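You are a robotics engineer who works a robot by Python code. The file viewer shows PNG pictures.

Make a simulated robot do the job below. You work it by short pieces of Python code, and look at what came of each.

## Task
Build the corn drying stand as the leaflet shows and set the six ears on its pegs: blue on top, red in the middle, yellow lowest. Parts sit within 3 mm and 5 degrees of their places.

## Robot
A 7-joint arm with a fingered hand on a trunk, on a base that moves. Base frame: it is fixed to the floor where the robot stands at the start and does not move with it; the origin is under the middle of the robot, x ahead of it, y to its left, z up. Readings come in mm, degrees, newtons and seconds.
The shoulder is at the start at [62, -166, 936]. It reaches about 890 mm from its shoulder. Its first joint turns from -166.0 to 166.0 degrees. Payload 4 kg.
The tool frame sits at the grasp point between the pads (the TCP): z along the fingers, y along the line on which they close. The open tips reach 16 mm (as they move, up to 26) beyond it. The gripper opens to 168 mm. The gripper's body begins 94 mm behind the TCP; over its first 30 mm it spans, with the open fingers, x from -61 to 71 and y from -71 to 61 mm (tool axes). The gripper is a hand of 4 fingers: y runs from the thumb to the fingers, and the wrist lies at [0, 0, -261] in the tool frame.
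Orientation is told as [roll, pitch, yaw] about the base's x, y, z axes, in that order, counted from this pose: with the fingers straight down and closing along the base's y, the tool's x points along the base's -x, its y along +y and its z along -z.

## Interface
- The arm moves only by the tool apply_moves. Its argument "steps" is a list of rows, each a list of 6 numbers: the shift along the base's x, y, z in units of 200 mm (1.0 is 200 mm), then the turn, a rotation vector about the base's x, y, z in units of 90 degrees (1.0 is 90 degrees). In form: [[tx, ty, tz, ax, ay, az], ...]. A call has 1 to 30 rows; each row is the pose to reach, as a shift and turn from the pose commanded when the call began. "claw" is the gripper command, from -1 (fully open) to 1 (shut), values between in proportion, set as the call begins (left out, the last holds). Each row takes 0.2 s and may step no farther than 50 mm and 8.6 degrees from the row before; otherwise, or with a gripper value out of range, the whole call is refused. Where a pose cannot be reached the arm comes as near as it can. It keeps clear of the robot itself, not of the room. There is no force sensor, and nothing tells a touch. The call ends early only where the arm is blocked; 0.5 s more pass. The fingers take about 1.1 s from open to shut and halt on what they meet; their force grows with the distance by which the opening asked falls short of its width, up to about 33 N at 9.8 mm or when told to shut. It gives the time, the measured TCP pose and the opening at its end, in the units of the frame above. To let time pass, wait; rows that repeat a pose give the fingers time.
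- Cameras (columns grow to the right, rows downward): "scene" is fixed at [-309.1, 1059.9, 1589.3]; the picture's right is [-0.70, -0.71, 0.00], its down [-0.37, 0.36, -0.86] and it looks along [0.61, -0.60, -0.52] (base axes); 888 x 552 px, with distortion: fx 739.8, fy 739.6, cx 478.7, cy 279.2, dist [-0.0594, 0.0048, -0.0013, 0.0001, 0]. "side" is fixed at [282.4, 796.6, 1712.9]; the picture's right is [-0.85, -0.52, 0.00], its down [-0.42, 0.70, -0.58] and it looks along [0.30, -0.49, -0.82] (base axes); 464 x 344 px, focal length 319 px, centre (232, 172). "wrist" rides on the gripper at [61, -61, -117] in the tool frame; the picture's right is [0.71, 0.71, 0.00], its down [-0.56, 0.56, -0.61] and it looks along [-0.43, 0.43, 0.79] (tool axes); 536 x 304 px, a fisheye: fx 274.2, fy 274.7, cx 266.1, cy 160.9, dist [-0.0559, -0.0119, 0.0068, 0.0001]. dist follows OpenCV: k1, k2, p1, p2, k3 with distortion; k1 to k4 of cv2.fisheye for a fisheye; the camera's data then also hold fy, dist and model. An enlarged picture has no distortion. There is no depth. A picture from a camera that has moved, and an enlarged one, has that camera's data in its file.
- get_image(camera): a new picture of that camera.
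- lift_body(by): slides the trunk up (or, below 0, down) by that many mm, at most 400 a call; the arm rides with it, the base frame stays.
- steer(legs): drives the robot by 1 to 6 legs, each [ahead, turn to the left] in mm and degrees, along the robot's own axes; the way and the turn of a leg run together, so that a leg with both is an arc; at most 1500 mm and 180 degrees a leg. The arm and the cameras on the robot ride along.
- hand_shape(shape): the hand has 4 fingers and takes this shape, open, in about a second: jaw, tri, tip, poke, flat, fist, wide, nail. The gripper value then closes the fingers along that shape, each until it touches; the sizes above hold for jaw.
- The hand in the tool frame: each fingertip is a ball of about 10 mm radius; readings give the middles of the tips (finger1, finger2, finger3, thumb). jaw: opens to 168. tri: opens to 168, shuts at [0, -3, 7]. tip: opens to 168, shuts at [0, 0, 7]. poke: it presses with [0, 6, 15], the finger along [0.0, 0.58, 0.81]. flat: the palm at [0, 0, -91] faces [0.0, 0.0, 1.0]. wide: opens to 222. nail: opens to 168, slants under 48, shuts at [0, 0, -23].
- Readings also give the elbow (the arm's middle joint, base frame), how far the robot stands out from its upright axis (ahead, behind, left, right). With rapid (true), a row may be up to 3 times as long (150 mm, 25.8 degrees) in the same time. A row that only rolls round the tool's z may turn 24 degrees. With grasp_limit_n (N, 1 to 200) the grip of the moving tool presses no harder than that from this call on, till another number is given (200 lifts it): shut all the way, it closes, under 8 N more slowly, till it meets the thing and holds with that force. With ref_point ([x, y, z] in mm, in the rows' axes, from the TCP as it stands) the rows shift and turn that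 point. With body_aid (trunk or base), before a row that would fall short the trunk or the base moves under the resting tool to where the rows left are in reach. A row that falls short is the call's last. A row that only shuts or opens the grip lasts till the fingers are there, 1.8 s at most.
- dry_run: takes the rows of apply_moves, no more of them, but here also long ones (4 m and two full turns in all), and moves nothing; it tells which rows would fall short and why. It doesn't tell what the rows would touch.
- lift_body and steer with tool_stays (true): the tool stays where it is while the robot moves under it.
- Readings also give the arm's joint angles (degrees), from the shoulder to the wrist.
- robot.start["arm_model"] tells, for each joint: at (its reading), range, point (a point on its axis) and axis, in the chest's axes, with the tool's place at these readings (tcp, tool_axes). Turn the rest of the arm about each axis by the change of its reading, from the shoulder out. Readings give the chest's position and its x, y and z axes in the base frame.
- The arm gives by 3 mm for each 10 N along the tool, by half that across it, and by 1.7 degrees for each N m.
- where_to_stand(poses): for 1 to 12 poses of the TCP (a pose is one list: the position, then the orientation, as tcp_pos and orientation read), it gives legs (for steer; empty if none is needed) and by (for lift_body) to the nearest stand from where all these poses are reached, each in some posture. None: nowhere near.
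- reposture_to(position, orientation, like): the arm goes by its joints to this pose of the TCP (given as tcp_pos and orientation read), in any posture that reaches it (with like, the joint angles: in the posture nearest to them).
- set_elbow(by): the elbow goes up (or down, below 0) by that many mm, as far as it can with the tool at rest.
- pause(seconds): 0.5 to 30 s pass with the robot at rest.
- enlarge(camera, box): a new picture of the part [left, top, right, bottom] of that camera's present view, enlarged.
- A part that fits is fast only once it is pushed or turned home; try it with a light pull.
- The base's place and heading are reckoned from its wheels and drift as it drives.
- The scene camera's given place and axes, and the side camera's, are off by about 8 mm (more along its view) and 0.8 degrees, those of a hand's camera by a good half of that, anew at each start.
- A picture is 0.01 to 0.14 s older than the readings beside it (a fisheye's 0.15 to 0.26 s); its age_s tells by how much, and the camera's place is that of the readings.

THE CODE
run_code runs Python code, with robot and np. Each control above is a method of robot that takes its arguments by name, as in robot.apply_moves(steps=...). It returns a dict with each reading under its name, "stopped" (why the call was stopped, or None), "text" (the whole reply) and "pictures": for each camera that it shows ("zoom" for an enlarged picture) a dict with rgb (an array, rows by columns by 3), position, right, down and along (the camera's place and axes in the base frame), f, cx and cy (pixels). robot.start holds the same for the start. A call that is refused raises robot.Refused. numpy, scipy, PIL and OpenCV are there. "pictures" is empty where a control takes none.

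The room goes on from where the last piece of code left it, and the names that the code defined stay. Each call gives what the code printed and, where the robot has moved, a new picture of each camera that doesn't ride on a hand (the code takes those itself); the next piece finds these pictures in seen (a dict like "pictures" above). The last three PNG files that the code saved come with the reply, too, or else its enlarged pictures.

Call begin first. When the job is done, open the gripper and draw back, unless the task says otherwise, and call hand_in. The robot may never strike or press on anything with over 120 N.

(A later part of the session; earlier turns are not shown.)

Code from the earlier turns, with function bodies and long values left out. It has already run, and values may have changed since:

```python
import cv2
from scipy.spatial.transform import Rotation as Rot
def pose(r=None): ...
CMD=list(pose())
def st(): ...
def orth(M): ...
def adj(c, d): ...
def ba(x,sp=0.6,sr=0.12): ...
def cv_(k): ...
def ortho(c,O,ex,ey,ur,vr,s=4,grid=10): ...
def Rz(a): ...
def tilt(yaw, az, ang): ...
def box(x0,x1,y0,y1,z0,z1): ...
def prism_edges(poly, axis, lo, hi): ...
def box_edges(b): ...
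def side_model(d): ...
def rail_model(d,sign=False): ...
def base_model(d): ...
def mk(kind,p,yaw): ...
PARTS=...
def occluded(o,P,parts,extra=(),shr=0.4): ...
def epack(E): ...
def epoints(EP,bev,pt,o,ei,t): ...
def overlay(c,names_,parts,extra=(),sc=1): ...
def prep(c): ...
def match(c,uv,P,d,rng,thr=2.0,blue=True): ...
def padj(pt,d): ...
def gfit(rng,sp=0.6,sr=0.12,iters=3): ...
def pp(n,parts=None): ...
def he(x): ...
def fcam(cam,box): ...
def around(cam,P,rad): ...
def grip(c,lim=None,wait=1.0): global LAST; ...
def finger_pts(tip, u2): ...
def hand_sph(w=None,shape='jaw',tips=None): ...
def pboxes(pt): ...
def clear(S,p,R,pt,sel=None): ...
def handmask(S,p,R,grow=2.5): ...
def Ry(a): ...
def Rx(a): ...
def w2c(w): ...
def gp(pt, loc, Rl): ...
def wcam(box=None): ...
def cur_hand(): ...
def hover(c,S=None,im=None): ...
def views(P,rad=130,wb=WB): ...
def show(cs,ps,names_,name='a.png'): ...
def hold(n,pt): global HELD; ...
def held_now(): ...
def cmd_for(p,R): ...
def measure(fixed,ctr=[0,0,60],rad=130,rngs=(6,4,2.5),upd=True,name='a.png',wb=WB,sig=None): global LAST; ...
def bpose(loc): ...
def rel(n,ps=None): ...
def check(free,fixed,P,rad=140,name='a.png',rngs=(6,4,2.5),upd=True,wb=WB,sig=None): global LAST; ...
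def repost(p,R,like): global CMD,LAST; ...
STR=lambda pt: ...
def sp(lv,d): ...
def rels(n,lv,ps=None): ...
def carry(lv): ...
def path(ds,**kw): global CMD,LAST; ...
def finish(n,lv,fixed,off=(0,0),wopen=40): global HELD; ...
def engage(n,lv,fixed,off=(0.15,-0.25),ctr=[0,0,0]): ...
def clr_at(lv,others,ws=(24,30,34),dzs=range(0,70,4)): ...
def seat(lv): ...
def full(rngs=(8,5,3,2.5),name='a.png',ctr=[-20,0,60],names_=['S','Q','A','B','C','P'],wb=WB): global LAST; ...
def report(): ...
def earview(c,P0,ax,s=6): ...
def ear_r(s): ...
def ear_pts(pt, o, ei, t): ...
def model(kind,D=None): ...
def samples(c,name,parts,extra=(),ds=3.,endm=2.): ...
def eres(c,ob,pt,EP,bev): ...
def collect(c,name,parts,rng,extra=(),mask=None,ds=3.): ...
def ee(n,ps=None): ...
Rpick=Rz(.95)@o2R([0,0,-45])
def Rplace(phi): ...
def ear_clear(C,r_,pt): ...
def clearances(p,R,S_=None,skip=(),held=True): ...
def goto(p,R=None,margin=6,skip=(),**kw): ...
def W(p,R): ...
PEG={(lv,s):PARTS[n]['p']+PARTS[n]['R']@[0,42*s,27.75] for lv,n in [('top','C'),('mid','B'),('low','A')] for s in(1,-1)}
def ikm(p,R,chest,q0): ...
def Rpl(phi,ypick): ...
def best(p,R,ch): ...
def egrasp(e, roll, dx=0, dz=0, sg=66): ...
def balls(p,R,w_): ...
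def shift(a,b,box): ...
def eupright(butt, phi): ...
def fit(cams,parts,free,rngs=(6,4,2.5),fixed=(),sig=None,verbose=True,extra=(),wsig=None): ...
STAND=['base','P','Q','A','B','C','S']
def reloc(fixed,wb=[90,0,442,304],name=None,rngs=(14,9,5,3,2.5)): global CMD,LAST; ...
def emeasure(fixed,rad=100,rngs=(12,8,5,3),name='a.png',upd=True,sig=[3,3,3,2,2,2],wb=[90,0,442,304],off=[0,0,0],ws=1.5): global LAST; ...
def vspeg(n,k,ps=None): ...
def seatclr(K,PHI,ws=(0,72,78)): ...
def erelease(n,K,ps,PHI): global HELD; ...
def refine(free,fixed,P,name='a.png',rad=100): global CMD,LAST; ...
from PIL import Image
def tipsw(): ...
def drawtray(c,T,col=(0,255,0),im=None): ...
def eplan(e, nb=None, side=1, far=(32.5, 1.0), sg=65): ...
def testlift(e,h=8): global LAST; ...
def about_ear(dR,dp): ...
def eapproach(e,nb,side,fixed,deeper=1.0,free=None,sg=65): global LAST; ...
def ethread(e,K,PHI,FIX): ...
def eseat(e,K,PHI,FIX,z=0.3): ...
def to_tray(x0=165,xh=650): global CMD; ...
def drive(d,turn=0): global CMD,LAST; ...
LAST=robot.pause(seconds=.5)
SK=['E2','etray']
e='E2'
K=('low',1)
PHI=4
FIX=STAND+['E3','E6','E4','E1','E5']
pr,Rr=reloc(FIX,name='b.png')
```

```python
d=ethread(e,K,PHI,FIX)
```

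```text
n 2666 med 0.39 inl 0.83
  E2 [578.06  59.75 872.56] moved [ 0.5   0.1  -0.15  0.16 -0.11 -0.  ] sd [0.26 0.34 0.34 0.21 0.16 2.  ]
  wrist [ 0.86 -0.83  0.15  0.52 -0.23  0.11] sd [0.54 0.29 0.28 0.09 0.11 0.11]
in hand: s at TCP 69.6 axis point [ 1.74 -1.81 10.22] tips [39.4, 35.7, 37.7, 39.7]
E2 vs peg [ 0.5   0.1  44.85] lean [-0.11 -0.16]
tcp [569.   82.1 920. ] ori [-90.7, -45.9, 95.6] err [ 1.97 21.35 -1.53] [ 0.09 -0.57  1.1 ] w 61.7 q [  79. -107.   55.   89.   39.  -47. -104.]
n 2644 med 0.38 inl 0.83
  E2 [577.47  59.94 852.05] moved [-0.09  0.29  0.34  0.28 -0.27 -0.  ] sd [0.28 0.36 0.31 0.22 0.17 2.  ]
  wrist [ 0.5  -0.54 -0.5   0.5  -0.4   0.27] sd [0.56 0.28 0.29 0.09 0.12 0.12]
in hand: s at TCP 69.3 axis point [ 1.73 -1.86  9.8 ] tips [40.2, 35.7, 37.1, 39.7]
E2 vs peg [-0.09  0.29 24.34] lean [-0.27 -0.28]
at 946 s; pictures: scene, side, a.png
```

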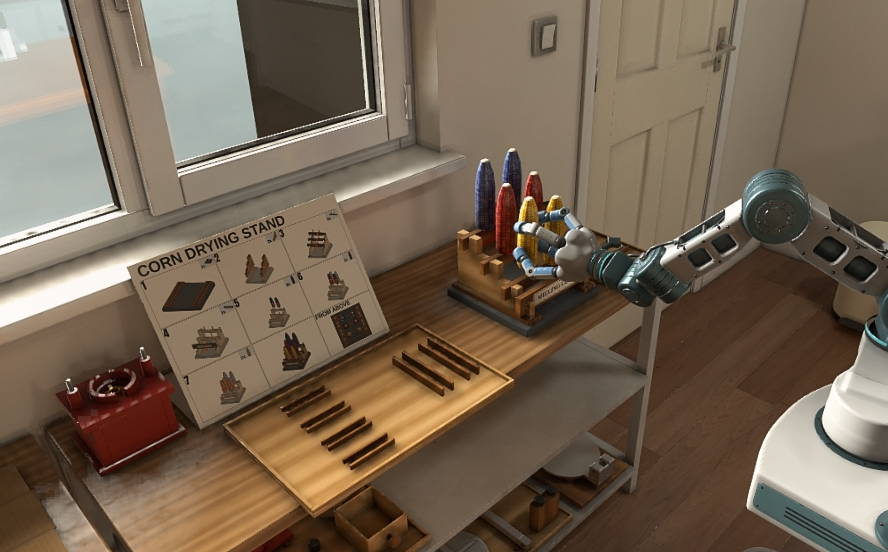

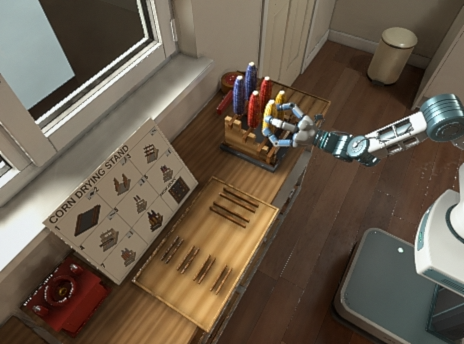

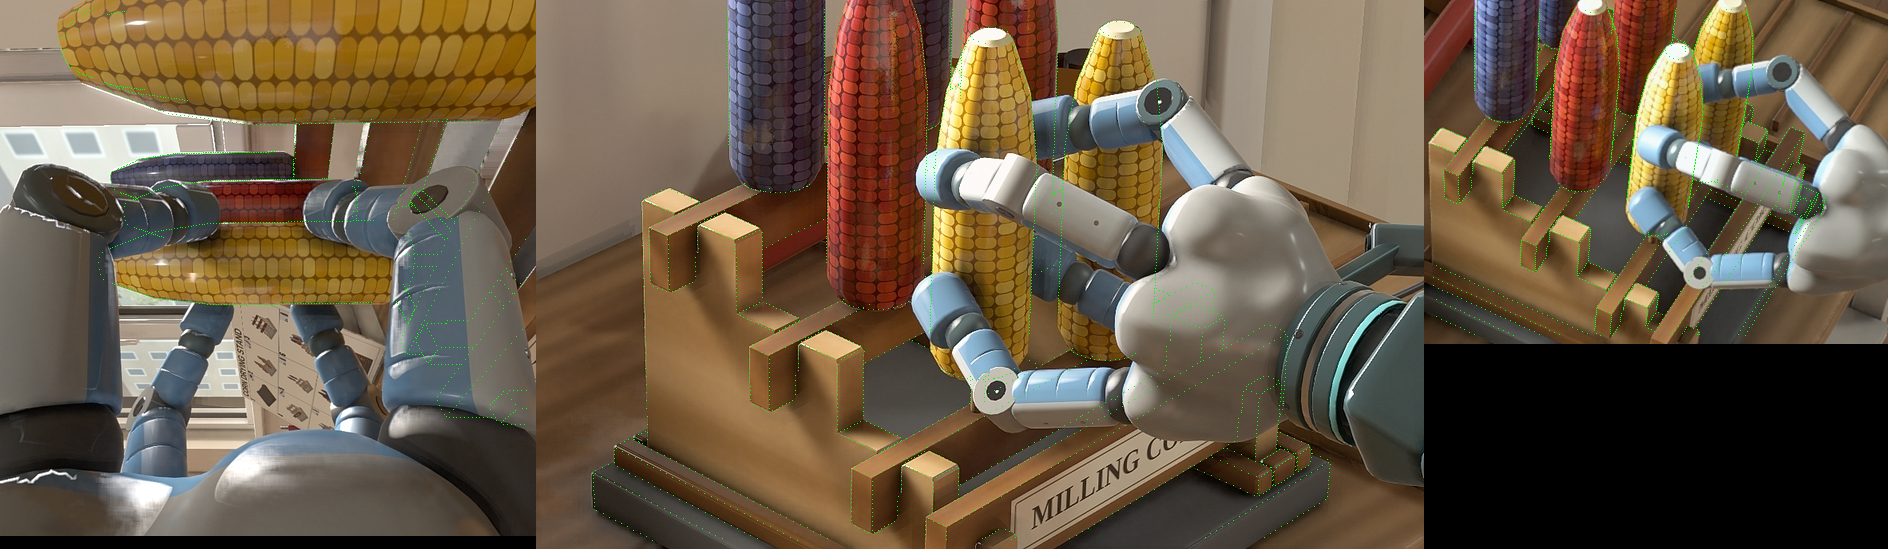

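```python
ps=eseat(e,K,PHI,FIX,z=0)
erelease(e,K,ps,PHI)
```

```text
tcp [569.1  82.6 896.2] ori [-90.9, -45.9, 95.6] err [ 2.07 21.85 -1.33] [ 0.11 -0.71  0.95] w 62.7 q [  78. -107.   59.   87.   41.  -49. -101.]
n 2609 med 0.36 inl 0.84
  E2 [576.84  60.35 828.74] moved [-0.72  0.7   1.03  0.1  -0.25 -0.  ] sd [0.27 0.34 0.32 0.21 0.16 2.  ]
  wrist [ 0.14  0.08 -0.56  0.52 -0.33  0.02] sd [0.52 0.32 0.39 0.1  0.12 0.12]
in hand: s at TCP 68.6 axis point [ 1.26 -1.38  9.25] tips [39.6, 35.7, 38.3, 39.7]
E2 vs peg [-0.72  0.7   1.03] lean [-0.25 -0.1 ]
claw 0.0714285714285714 w 78.3 [[48.7, 0.2, 7.0], [-0.2, 48.8, 5.4], [-47.4, -0.2, 6.8], [-0.7, -48.6, 7.2]]
tcp [464.1  76.1 943.4] ori [-90.6, -45.9, 95.7] err [ 1.81 22.67 -0.63] [ 0.09 -0.5   1.27] w 77.9 q [  94. -129.   46.  106.   53.  -49.  -89.]
n 2405 med 0.35 inl 0.86
  E2 [576.81  60.42 828.22] moved [-0.03  0.07 -0.51  0.2   0.56  0.  ] sd [0.31 0.37 0.31 0.19 0.17 1.  ]
  wrist [-0.34  0.23  0.2  -0.05 -0.23 -0.07] sd [0.4  0.41 0.43 0.1  0.09 0.1 ]
E2 vs peg [-0.74  0.77  0.52] lean [ 0.31 -0.31]
at 957 s; pictures: scene, side, b.png, a.png
```

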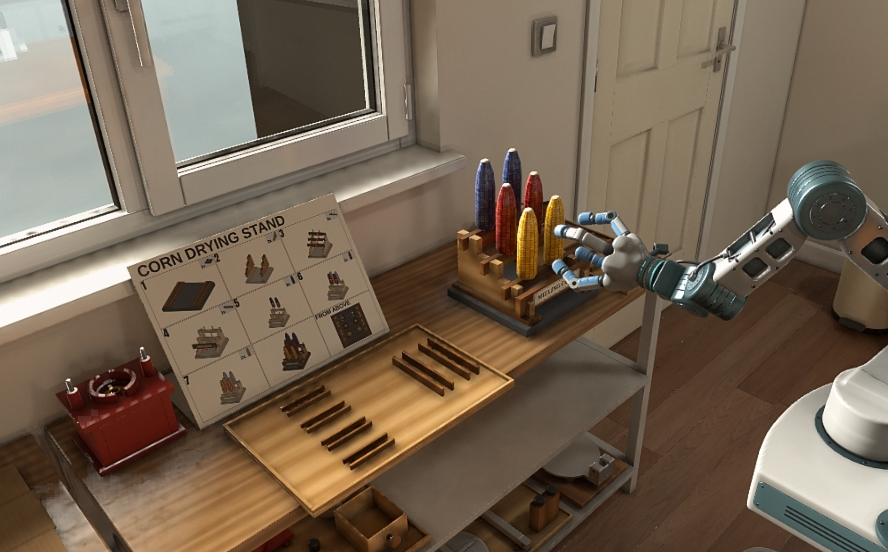

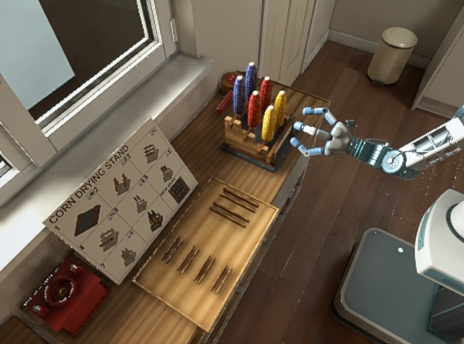

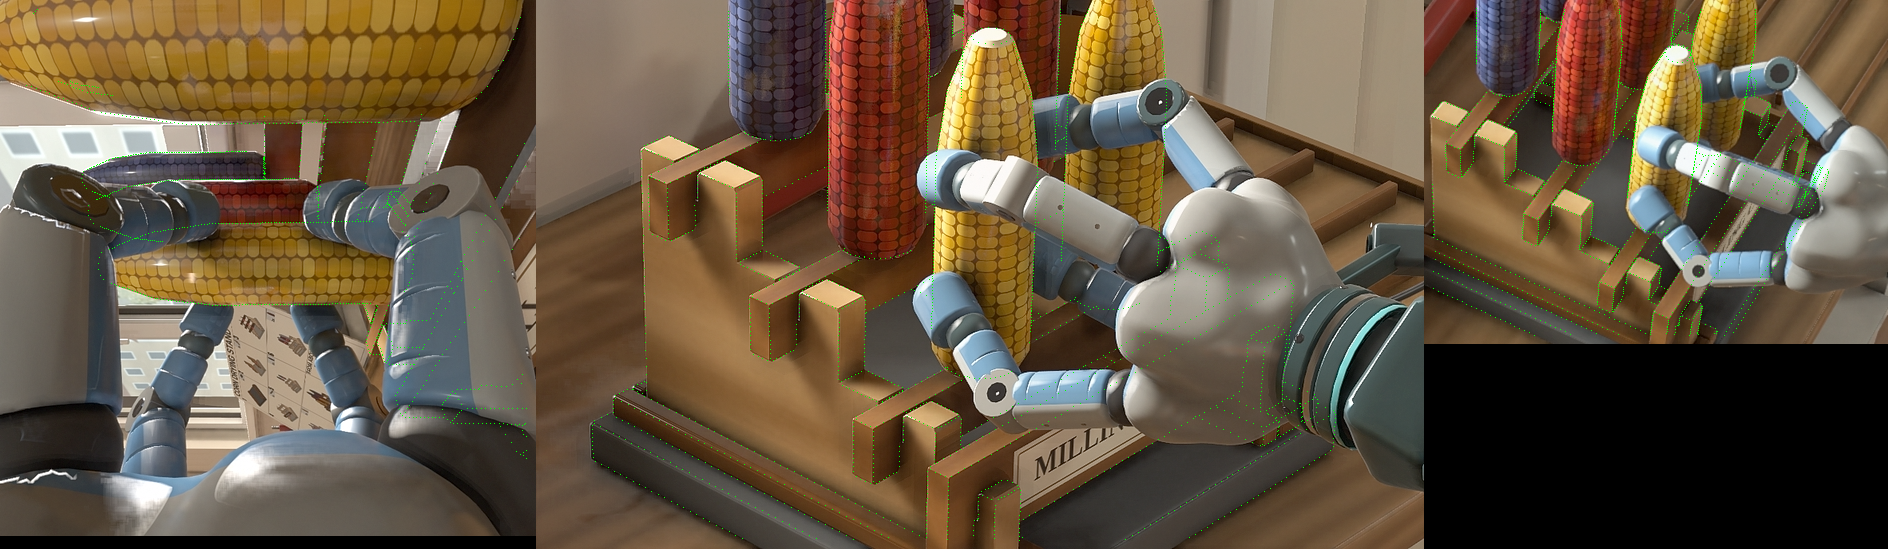

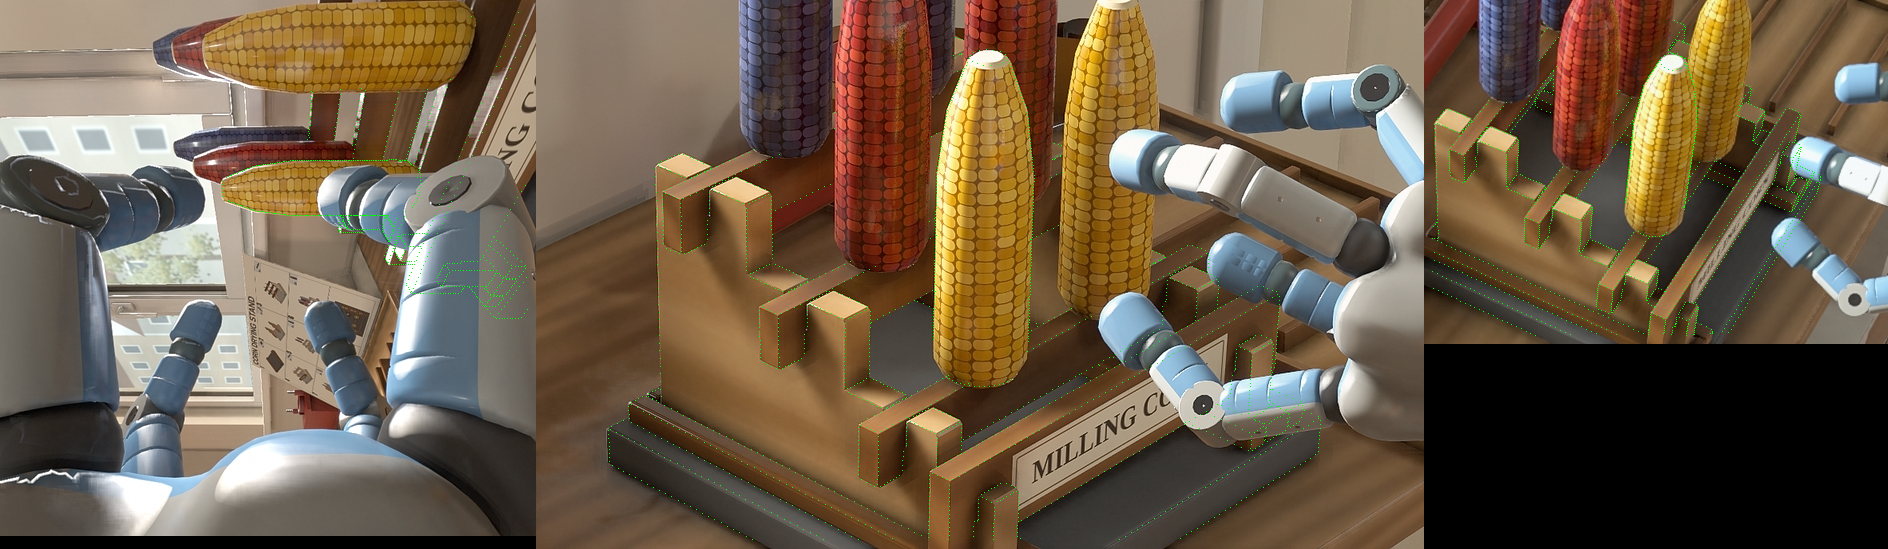

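```python
goto([430,-40,1000],step=20,margin=15)
drive(-100)
grip(-1,lim=5,wait=1)
LAST=robot.pause(seconds=1)
z1=robot.enlarge(camera='scene',box=[420,135,680,345])['pictures']['zoom']['rgb']
z2=robot.enlarge(camera='scene',box=[125,190,395,430])['pictures']['zoom']['rgb']
Image.fromarray(z1).save('a.png'); Image.fromarray(z2).save('b.png')
```

```text
tcp [431.5 -18.7 998.9] ori [-90.7, -45.8, 95.6] err [ 1.5 21.3 -1.1] [-0.   -0.58  1.1 ] w 77.9 q [  90. -112.   23.  130.   38.  -58. -101.]
[-282.6, 41.6, 2.3]
tcp [330.3 -21.6 999.3] ori [-90.7, -46.0, 95.7] err [ 1.5 21.3 -1.1] [ 0.19 -0.56  1.2 ] w 77.9 q [  90. -112.   23.  130.   38.  -58. -100.]
claw -1 w 166.9 [[93.8, 0.2, 7.7], [-0.5, 93.9, 6.2], [-93.1, 0.2, 6.4], [0.7, -93.4, 7.2]]
at 963 s; pictures: scene, side, a.png, b.png
```

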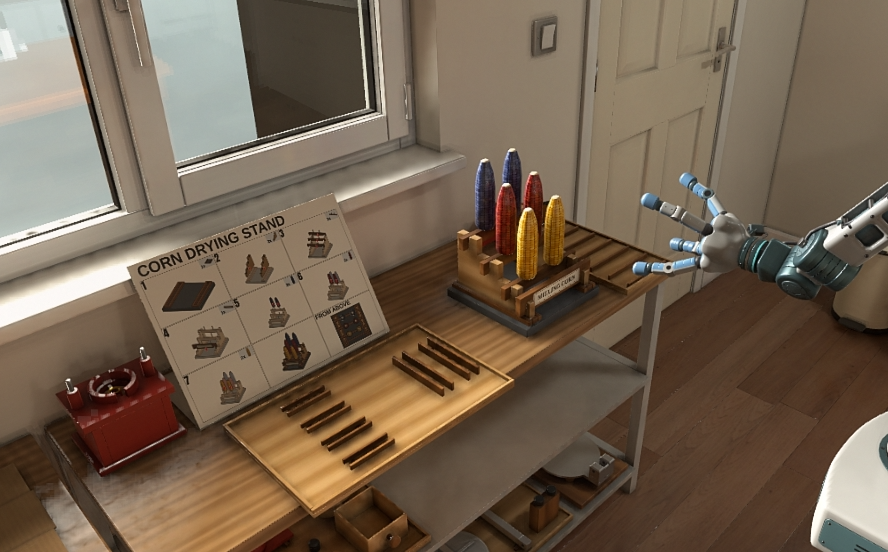

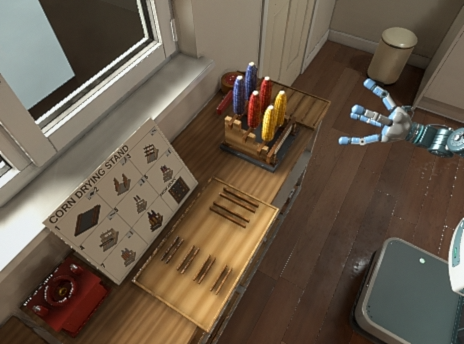

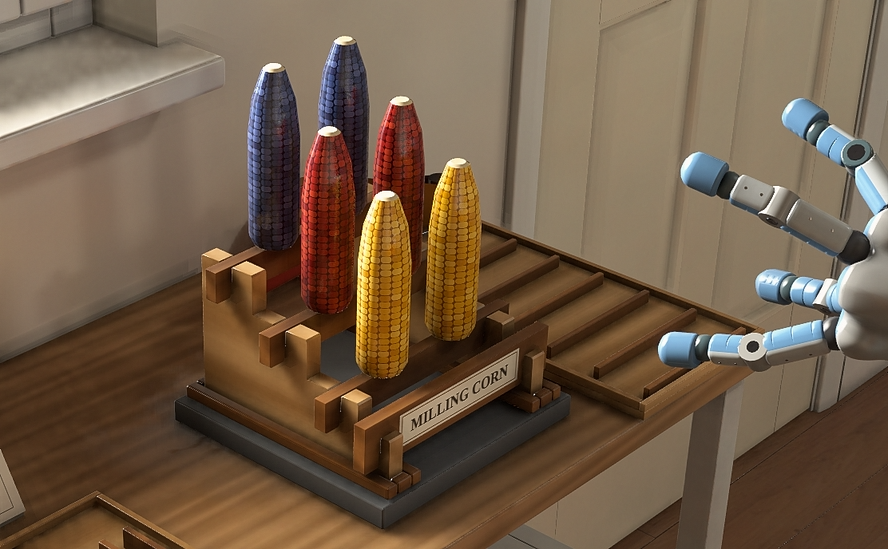

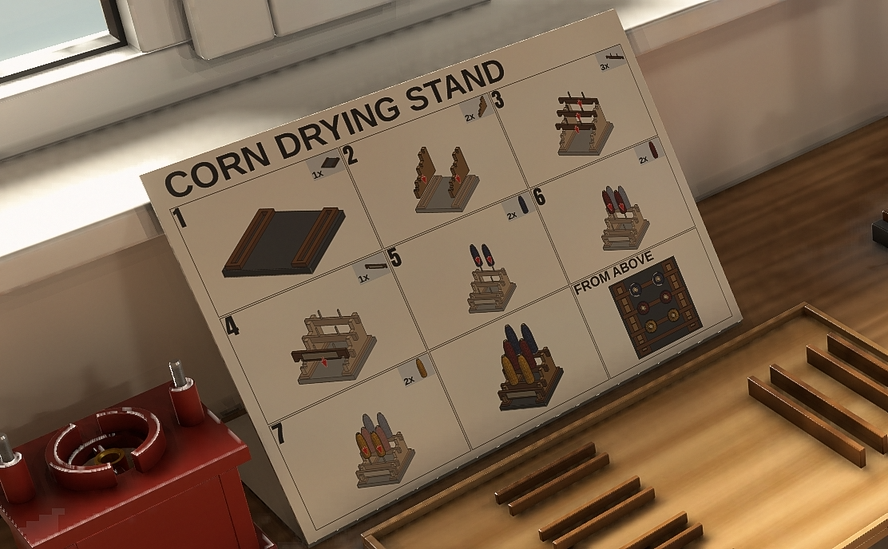

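```python
ALL=['base','P','Q','A','B','C','S','E1','E2','E3','E4','E5','E6']
cs=views(np.array([622,18,870.]),200,[130,20,400,290])
sig={n:[2,2,2,1,1,1] for n in ALL}; sig['base']=[2,2,.3,.1,.1,.5]
ps,cs=fit(cs,PARTS,ALL,rngs=(6,4,2.5),sig=sig,wsig=[4,4,4,.5,.5,.5])
show(cs,ps,ALL,'a.png')
b=ps['base']
for n in ALL[1:7]:
    print(n,(ps[n]['p']-b['p'])@b['R'],Rot.from_matrix(b['R'].T@ps[n]['R']).as_euler('xyz',degrees=True))
for n,k in dict(E6=('top',-1),E3=('top',1),E4=('mid',-1),E1=('mid',1),E5=('low',-1),E2=('low',1)).items(): vspeg(n,k,ps)
a=robot.start['pictures']['scene']['rgb']; c=robot.get_image(camera='scene')['pictures']['scene']['rgb']
a2=robot.start['pictures']['side']['rgb']; c2=robot.get_image(camera='side')['pictures']['side']['rgb']
g=lambda x:cv2.cvtColor(x,cv2.COLOR_RGB2GRAY)
Image.fromarray(cv2.resize(np.dstack([g(a),g(c),g(c)]),None,fx=1.6,fy=1.6)).save('b.png')
Image.fromarray(cv2.resize(np.hstack([a2[40:200,180:360],c2[40:200,180:360]]),None,fx=4,fy=4,interpolation=cv2.INTER_CUBIC)).save('c.png')
```

```text
n 5012 med 0.31 inl 0.88
  base [622.3   18.77 763.7 ] moved [0.14 0.24 0.1  0.01 0.   0.  ] sd [0.32 0.38 0.26 0.07 0.08 0.09]
  P [624.42 -71.9  762.52] moved [ 0.09 -0.32 -0.13  0.04 -0.18 -0.23] sd [0.74 1.25 0.85 0.77 0.46 0.59]
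  Q [621.11 108.64 762.73] moved [ 0.18  0.12 -0.01  0.17 -0.03  0.13] sd [0.48 0.68 0.38 0.42 0.25 0.2 ]
  A [577.59  17.85 799.92] moved [-0.51  0.17 -0.    0.04 -0.11  0.04] sd [0.51 0.62 0.49 0.23 0.76 0.19]
  B [637.8   18.25 834.99] moved [-0.17 -0.17  0.1   0.04 -0.08 -0.15] sd [0.67 0.68 0.56 0.33 0.83 0.37]
  C [698.05  18.99 870.04] moved [ 0.04 -0.33  0.09  0.11  0.12  0.03] sd [0.76 0.92 0.62 0.35 0.85 0.4 ]
  S [536.53  16.85 779.39] moved [ 0.39 -0.28 -0.3  -0.    0.11 -0.01] sd [0.48 0.67 0.52 0.21 0.51 0.13]
  E1 [637.12  62.26 863.3 ] moved [ 0.02  0.6  -0.28  0.42  0.26  0.  ] sd [0.51 0.56 0.43 0.28 0.27 1.  ]
  E2 [577.22  60.13 827.81] moved [ 0.41 -0.29 -0.42  0.2   0.19  0.  ] sd [0.46 0.53 0.42 0.25 0.23 1.  ]
  E3 [697.4   61.17 898.29] moved [ 0.54 -0.51 -0.45  0.12  0.24  0.  ] sd [0.53 0.55 0.43 0.27 0.27 1.  ]
  E4 [639.83 -24.66 862.88] moved [ 1.16 -0.86 -0.08  0.08 -0.09 -0.  ] sd [0.6  0.56 0.48 0.28 0.31 1.  ]
  E5 [578.95 -25.34 827.33] moved [ 0.56 -0.79 -0.29  0.06  0.03 -0.  ] sd [0.5  0.54 0.45 0.24 0.25 1.  ]
  E6 [699.99 -22.69 898.1 ] moved [ 0.94 -1.17 -0.18  0.24  0.26 -0.  ] sd [0.62 0.57 0.56 0.27 0.34 1.  ]
  wrist [ 2.06  6.01  1.36  0.76 -0.58 -0.08] sd [1.45 1.68 1.02 0.21 0.17 0.15]
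P [  0.9  -90.69  -1.19] [ 0.13 -0.   -0.31]
Q [ 0.01 89.87 -0.95] [0.4  0.12 0.21]
A [-44.75  -0.33  36.18] [0.1  0.41 0.39]
B [15.43 -0.74 71.3 ] [0.08 0.36 0.24]
C [ 75.65  -0.81 106.4 ] [0.15 0.4  0.38]
S [-85.81  -0.78  15.61] [-0.01  0.54  0.21]
E6 vs peg [ 1.   -0.01  0.43] lean [ 0.41 -0.34]
E3 vs peg [ 0.06 -0.13  0.57] lean [ 0.66 -0.36]
E4 vs peg [ 0.77 -1.08  0.27] lean [ 0.11 -0.39]
E1 vs peg [-0.24  1.86  0.64] lean [ 0.25 -0.77]
E5 vs peg [-0.25 -1.   -0.3 ] lean [ 0.23 -0.33]
E2 vs peg [-0.33  0.48  0.1 ] lean [ 0.5  -0.51]
at 963 s; pictures: a.png, b.png, c.png
```

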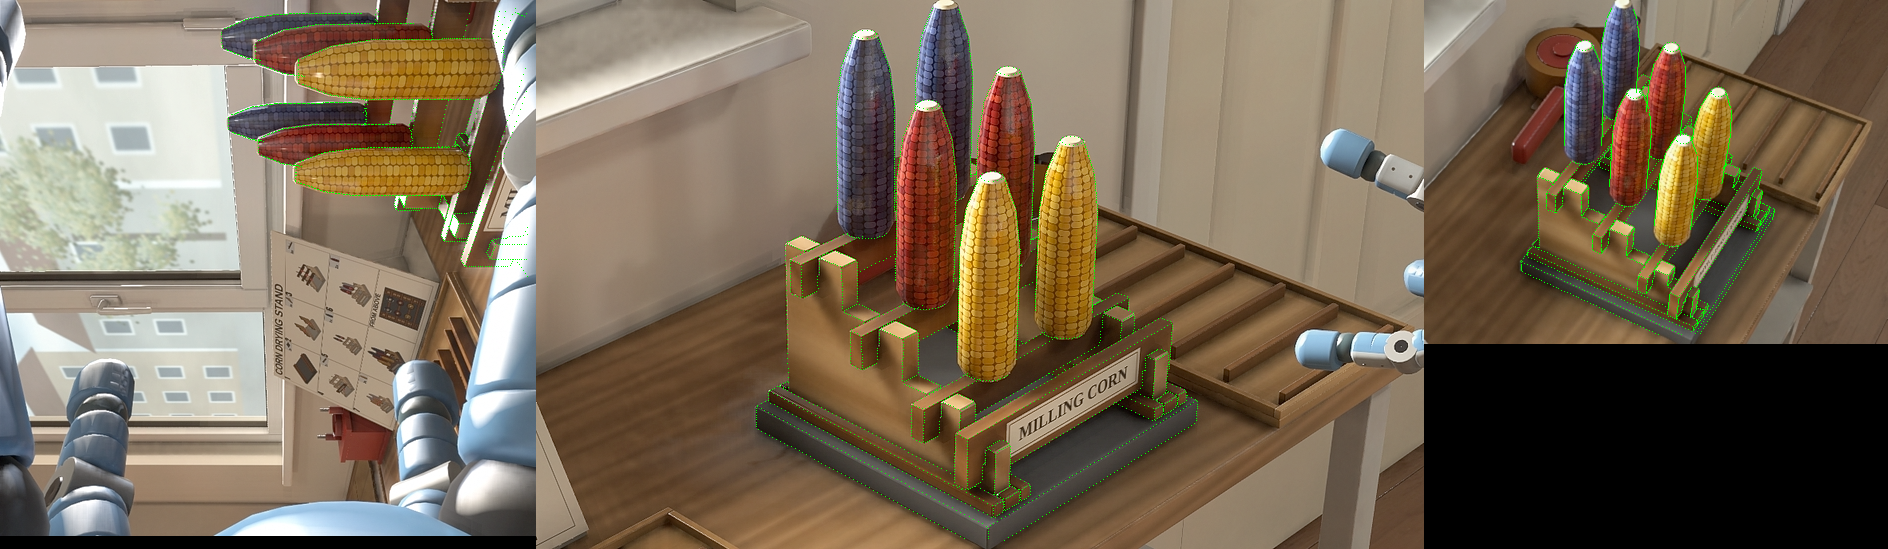

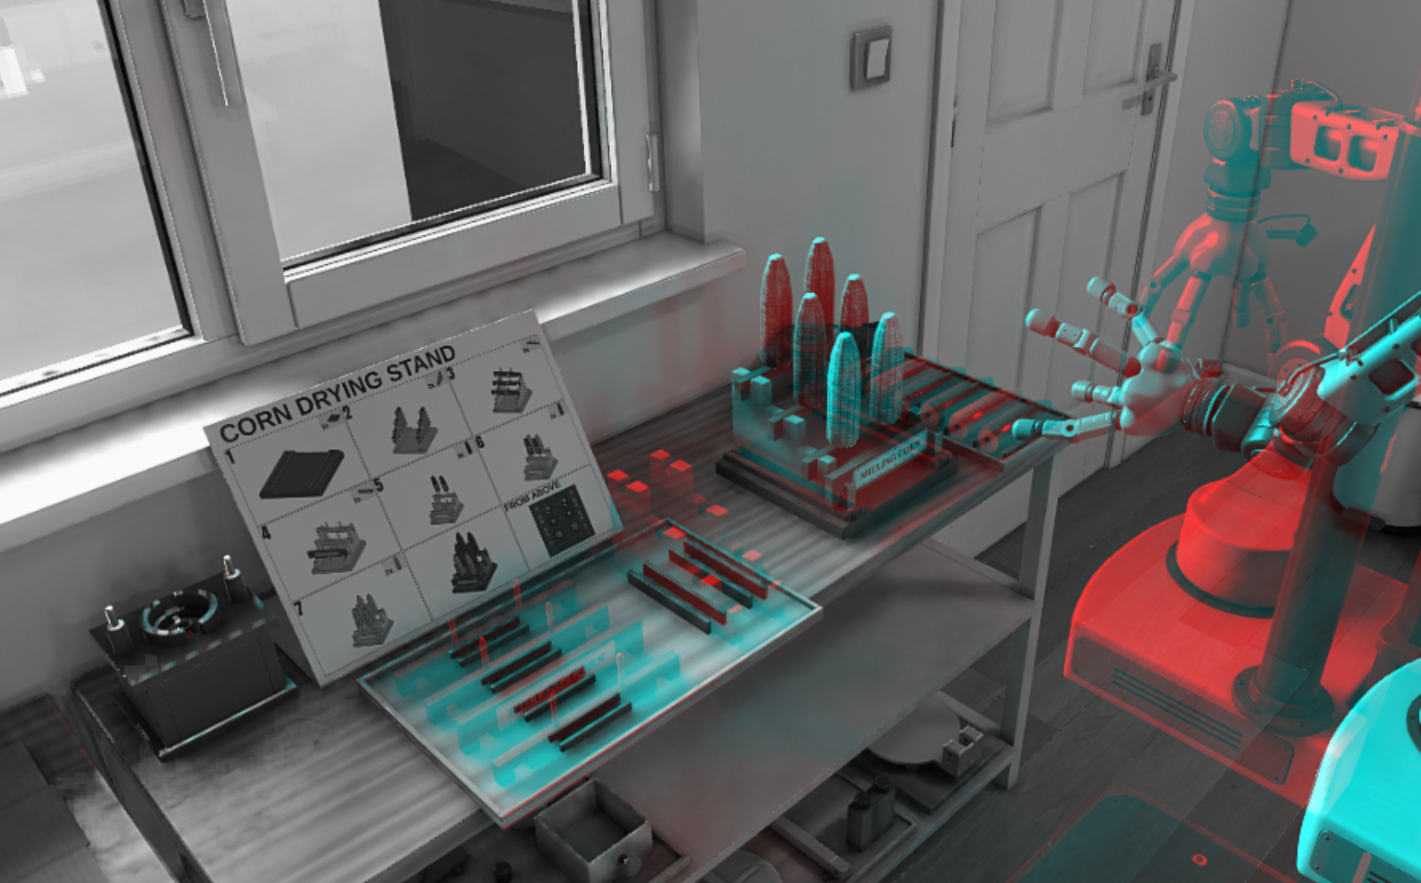

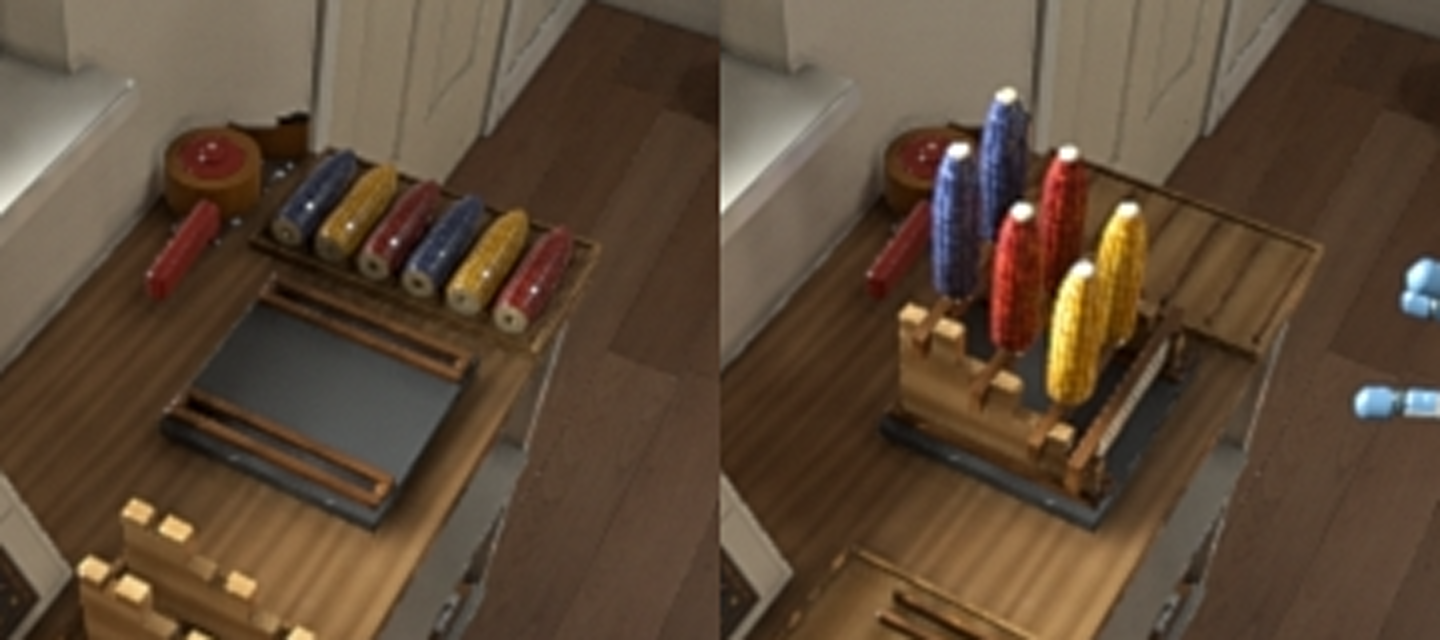

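Request:
hand_in()

```text
Handed in.
```

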